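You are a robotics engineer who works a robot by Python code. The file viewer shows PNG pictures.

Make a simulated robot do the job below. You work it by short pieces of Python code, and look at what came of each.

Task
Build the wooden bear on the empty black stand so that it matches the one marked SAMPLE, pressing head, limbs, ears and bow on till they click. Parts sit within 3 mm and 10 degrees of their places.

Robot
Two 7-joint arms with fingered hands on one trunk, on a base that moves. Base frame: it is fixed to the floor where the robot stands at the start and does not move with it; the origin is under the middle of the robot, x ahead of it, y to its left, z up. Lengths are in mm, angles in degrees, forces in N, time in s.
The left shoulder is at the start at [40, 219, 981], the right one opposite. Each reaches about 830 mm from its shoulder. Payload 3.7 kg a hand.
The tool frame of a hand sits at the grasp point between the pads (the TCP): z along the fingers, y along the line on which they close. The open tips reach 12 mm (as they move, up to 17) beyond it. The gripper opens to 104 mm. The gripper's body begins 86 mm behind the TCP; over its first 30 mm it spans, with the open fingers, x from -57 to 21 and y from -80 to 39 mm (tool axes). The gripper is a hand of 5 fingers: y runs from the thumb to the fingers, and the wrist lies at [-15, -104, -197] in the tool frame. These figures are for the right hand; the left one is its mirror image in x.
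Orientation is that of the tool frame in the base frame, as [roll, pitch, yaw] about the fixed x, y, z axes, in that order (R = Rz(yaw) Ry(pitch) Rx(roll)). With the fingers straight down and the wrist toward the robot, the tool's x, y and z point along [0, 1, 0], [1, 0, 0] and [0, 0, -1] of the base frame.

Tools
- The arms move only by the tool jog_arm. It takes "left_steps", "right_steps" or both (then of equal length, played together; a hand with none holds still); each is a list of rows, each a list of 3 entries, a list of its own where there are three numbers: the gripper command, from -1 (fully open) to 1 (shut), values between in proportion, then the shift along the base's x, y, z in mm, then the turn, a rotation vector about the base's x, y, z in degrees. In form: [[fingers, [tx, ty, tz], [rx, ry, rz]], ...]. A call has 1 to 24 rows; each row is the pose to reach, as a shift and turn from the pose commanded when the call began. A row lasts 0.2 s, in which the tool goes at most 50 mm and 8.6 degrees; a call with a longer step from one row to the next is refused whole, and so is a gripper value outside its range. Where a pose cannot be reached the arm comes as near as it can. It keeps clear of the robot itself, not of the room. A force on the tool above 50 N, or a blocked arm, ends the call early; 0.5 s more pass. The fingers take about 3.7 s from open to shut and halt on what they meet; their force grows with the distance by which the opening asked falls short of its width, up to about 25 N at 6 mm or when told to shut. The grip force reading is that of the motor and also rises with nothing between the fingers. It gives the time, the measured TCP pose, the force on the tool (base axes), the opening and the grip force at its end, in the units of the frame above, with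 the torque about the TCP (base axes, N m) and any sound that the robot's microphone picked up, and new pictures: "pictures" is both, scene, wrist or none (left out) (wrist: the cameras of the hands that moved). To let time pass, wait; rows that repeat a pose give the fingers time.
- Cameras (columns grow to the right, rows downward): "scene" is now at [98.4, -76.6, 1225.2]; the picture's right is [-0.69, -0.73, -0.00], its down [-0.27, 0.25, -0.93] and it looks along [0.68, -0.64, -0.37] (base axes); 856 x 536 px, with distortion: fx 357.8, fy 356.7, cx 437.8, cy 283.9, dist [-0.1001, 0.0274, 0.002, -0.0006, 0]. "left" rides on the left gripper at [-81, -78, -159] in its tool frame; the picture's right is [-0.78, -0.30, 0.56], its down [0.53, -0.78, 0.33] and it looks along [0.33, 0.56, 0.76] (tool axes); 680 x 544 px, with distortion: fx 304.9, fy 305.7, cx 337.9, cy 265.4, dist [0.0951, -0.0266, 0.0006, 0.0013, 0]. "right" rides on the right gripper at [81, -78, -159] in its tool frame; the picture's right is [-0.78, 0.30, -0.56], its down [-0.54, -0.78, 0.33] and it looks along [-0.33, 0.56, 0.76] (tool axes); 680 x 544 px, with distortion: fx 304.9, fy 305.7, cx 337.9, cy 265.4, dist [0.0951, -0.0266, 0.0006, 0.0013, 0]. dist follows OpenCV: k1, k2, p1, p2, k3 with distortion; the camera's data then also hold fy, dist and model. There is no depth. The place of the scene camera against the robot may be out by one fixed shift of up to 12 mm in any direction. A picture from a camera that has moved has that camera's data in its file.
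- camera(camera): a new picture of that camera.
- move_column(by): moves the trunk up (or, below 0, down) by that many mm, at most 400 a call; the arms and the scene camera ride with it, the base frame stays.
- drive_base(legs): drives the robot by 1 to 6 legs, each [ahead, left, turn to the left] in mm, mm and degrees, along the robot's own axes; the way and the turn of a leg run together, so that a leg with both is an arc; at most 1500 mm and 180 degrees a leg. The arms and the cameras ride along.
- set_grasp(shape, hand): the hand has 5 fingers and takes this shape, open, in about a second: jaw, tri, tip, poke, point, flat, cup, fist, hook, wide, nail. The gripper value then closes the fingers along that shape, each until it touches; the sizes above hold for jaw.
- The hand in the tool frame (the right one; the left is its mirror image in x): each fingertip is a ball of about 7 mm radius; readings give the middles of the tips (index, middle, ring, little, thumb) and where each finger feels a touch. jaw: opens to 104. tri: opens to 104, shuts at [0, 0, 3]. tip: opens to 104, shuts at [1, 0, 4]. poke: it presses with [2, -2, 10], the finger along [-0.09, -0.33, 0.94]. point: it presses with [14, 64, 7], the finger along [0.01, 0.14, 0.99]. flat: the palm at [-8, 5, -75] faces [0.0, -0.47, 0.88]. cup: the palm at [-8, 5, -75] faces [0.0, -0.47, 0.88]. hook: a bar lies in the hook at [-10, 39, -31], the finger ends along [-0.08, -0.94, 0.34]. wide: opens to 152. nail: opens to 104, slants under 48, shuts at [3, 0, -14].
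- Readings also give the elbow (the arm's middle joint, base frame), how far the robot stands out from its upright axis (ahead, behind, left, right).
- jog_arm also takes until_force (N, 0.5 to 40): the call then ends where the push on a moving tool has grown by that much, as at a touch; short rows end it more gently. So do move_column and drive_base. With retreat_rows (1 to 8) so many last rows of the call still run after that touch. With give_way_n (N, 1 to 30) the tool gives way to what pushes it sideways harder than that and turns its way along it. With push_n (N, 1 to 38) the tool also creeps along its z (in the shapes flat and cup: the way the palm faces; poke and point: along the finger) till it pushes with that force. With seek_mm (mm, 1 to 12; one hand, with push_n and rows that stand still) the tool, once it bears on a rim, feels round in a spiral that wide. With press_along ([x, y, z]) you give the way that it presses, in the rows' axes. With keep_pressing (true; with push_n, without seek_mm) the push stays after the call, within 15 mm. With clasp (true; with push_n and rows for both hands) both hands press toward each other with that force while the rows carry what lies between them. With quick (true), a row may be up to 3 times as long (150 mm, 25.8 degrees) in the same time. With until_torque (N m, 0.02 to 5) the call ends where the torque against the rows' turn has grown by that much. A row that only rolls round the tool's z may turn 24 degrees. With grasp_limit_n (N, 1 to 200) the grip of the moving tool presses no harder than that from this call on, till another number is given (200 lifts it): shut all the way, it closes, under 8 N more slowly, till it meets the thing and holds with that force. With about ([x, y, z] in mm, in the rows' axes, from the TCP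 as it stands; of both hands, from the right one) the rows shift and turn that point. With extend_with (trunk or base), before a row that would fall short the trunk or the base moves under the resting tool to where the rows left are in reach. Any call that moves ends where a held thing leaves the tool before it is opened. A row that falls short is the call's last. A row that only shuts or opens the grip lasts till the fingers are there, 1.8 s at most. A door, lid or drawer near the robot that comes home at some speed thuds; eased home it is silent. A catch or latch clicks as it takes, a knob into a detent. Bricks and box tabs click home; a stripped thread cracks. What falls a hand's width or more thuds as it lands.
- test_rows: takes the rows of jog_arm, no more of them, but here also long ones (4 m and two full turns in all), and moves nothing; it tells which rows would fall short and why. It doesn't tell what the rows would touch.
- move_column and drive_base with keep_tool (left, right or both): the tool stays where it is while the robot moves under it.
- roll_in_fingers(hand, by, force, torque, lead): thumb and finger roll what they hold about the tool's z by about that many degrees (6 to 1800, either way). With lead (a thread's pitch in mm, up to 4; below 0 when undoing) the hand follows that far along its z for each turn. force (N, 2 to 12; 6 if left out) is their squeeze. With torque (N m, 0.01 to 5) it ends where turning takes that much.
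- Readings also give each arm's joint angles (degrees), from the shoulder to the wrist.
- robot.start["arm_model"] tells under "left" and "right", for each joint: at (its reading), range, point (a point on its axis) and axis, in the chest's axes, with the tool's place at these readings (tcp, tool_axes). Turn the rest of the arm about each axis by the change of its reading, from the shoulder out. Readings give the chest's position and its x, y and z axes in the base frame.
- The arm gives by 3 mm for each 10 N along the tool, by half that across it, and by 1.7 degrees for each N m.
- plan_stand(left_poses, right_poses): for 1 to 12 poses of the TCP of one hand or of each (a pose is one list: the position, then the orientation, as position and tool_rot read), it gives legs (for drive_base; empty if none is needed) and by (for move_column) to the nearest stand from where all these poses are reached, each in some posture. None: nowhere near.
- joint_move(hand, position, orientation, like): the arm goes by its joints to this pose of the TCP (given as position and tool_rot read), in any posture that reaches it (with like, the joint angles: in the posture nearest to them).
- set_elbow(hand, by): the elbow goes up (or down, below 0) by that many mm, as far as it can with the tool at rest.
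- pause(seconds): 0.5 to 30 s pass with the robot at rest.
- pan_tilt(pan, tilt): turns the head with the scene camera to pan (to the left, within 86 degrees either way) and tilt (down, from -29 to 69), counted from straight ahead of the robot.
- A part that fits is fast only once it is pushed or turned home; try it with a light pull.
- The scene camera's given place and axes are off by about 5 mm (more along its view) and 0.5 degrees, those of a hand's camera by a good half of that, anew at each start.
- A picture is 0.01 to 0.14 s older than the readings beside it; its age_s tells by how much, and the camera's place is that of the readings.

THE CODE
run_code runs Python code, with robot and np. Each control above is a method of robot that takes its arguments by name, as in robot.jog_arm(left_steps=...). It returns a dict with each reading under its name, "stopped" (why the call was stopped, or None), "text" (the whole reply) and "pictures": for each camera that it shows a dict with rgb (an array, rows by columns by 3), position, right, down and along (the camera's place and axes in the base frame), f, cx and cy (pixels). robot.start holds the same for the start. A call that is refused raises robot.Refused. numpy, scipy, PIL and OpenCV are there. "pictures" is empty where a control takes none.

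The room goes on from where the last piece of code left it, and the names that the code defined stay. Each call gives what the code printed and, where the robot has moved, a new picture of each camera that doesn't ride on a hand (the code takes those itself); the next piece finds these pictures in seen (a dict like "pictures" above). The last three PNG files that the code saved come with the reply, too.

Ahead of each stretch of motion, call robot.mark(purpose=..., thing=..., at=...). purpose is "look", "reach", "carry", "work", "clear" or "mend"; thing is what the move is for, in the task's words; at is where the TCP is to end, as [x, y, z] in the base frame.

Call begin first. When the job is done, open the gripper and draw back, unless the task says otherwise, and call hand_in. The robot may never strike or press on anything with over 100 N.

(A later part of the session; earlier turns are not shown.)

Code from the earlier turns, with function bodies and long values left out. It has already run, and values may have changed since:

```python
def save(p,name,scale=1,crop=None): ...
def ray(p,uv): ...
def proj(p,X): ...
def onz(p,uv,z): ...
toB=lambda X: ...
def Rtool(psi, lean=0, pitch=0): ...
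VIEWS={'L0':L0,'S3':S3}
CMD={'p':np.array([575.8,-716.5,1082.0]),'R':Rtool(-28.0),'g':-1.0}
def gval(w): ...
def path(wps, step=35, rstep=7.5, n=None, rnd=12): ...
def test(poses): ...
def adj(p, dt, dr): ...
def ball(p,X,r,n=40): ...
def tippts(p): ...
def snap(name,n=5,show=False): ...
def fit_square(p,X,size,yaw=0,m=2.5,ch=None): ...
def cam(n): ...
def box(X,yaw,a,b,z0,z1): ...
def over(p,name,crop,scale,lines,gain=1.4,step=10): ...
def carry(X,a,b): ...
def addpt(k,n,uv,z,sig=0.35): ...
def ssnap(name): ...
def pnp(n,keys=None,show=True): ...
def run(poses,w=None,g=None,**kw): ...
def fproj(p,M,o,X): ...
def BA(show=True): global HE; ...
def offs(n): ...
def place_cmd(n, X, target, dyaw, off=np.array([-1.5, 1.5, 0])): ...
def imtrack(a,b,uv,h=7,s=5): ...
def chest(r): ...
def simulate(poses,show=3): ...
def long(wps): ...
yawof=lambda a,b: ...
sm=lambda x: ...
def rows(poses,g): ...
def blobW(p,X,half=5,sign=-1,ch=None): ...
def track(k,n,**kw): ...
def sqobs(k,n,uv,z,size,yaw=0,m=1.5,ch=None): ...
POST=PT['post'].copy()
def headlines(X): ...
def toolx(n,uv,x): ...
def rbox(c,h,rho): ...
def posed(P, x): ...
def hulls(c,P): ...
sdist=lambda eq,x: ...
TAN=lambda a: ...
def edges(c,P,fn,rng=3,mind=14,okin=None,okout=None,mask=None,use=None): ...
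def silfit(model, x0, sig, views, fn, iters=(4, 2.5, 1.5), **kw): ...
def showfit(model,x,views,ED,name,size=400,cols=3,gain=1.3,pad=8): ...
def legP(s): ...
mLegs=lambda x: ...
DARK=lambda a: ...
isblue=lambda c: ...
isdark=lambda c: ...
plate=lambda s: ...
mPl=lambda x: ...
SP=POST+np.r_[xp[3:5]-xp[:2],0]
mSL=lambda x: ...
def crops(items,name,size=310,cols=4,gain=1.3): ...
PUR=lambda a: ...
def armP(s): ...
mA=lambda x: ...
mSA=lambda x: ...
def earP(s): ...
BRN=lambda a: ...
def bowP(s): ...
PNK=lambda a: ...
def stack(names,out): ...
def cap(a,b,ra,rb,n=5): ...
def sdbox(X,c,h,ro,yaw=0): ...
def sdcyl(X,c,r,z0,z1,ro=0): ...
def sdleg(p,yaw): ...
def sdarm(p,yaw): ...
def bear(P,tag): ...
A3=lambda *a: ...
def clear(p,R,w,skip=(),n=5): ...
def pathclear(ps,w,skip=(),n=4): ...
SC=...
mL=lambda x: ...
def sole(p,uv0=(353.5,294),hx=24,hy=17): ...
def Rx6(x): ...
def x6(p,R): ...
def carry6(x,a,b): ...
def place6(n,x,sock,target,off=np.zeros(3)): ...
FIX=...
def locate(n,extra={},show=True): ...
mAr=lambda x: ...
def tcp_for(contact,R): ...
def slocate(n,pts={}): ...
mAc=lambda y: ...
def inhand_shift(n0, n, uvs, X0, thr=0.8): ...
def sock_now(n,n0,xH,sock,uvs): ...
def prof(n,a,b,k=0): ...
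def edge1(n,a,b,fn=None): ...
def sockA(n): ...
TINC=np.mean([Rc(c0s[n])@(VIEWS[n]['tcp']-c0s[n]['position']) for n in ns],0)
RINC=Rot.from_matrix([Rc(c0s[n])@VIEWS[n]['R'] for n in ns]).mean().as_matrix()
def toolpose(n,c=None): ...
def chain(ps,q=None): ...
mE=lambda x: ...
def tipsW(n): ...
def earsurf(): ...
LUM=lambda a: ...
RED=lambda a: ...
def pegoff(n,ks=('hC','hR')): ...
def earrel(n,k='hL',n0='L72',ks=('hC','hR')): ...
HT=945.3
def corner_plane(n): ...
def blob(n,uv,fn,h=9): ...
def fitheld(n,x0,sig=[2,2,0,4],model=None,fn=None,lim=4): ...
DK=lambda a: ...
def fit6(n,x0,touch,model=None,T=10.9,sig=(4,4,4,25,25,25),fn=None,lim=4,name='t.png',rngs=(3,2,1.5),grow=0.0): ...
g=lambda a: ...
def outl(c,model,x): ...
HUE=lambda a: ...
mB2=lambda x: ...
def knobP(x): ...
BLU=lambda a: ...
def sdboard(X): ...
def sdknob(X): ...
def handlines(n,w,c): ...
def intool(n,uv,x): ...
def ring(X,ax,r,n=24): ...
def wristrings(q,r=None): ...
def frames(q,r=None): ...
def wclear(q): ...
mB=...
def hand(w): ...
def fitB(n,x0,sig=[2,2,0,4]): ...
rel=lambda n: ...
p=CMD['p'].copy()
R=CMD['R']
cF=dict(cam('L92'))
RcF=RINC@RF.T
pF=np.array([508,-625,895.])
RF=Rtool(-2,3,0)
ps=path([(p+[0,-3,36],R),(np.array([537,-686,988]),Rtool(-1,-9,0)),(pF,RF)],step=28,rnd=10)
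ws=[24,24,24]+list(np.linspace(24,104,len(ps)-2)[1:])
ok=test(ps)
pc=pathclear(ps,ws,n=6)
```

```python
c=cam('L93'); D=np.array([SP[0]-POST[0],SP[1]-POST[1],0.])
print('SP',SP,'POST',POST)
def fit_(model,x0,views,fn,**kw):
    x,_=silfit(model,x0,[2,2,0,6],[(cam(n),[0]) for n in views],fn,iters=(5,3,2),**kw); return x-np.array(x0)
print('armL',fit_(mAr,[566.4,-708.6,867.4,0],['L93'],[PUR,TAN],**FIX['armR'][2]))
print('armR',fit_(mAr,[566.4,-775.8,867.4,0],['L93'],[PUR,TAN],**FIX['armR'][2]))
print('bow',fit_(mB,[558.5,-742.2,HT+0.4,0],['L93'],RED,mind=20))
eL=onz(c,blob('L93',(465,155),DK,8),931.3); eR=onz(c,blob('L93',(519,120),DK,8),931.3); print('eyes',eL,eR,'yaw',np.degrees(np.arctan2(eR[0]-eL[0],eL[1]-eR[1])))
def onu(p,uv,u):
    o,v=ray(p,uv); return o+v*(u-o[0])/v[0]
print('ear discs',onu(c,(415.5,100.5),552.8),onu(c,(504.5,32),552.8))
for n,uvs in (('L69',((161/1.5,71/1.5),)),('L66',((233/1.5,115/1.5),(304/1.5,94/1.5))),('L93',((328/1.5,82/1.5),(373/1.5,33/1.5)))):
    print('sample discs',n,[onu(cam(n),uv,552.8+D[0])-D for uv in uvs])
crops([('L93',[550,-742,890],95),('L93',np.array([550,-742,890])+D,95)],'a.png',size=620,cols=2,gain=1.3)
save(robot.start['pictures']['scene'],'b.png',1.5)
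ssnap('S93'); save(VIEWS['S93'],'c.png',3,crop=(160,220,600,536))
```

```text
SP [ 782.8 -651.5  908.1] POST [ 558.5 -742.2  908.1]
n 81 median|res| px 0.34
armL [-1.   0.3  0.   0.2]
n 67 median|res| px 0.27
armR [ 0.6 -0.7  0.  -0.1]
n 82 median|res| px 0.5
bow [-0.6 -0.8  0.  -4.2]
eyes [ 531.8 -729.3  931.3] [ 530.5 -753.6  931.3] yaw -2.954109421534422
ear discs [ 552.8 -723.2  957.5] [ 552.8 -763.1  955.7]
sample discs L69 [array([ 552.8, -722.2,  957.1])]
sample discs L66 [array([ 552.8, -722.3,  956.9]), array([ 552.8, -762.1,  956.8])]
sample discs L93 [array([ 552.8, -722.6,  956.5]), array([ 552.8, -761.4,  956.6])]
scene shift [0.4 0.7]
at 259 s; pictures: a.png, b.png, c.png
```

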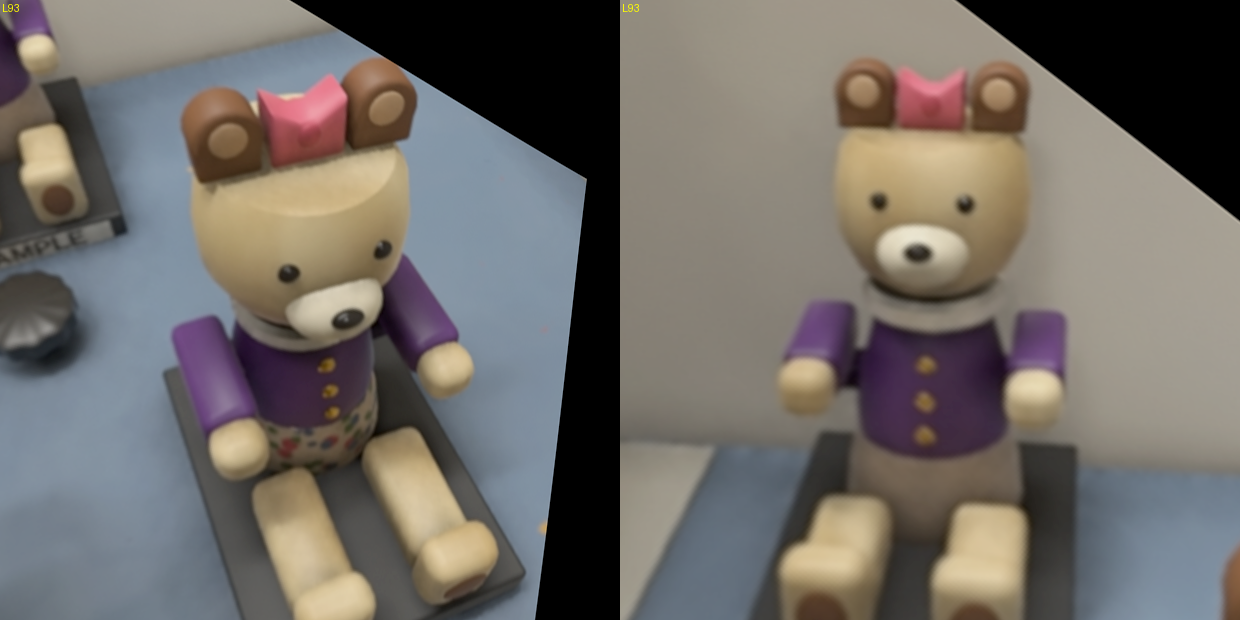

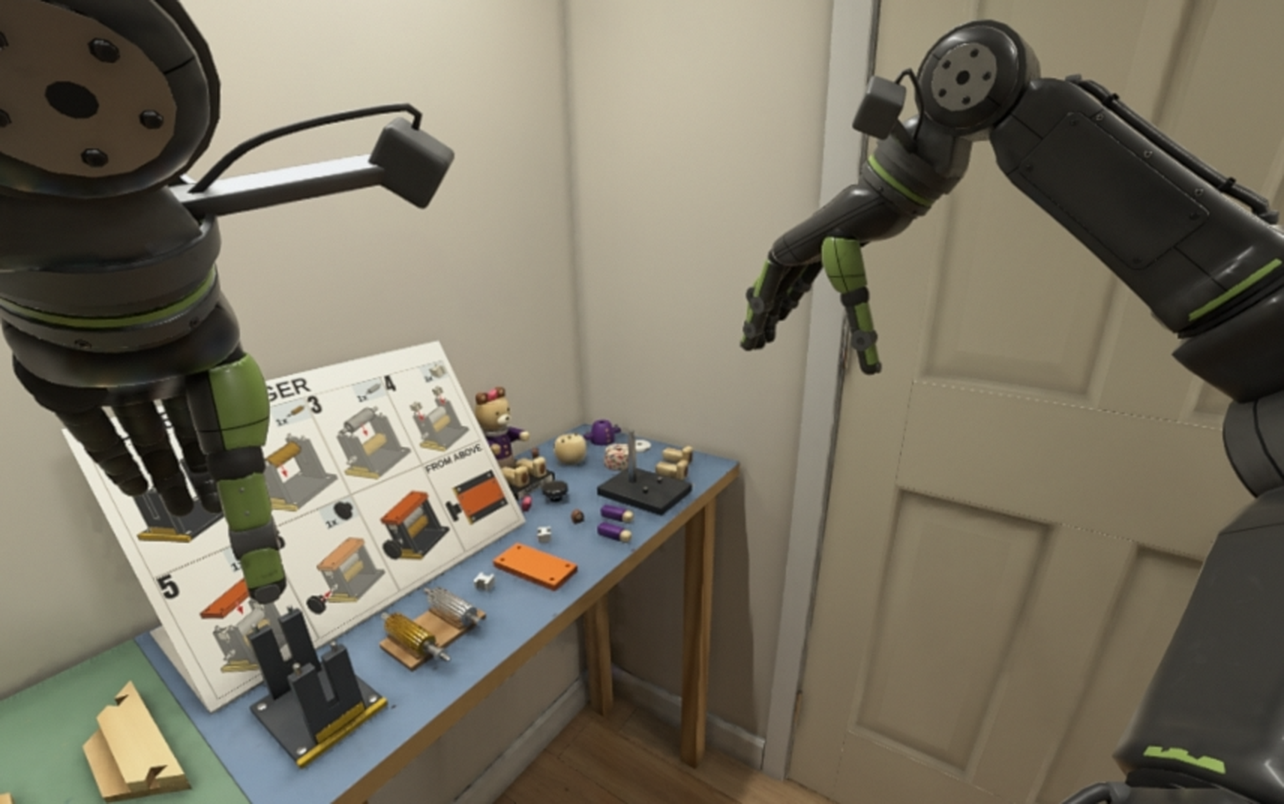

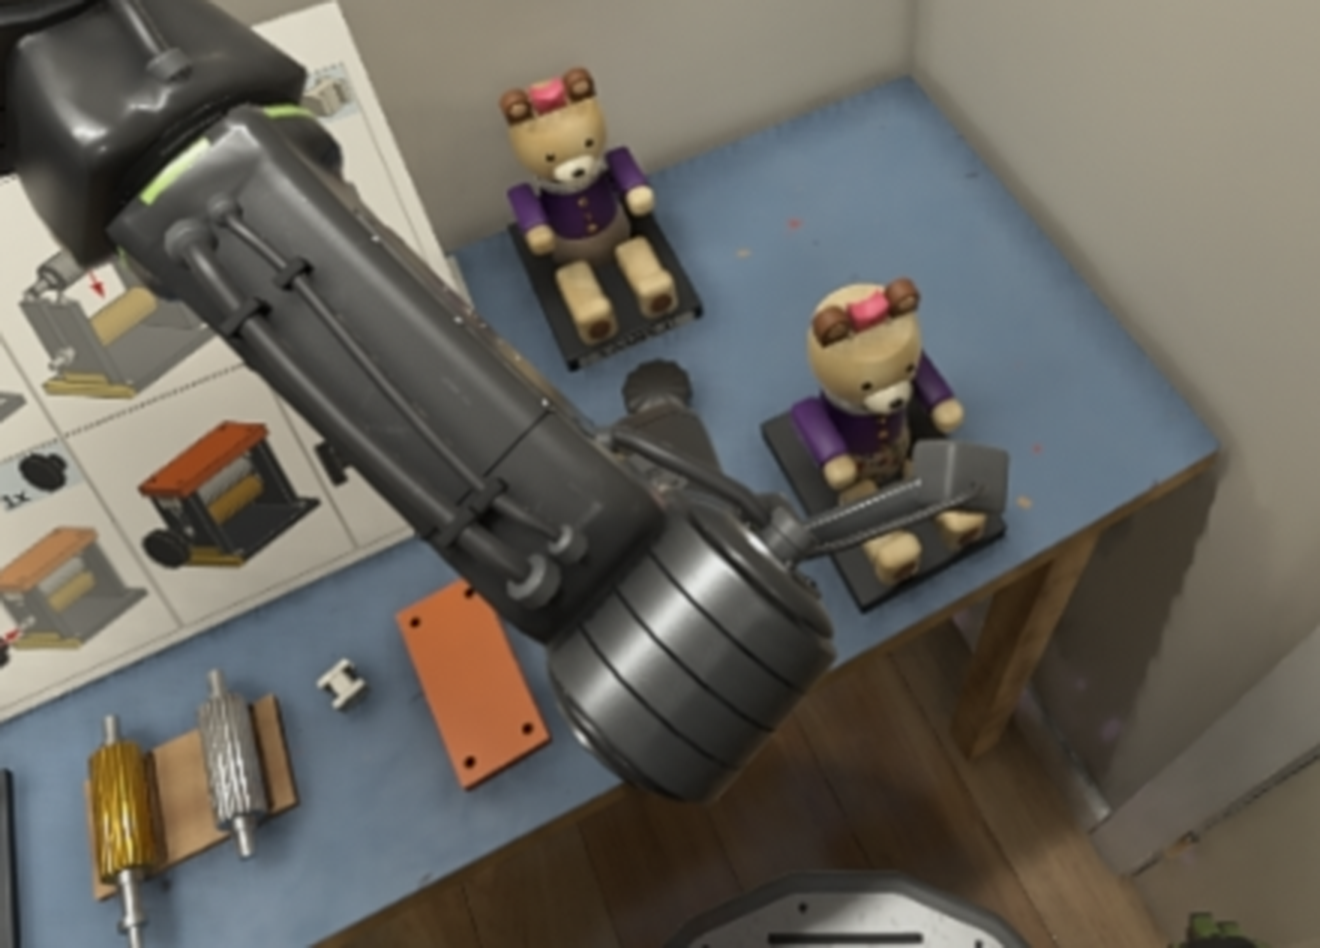

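Request:
hand_in()

```text
Handed in.
```

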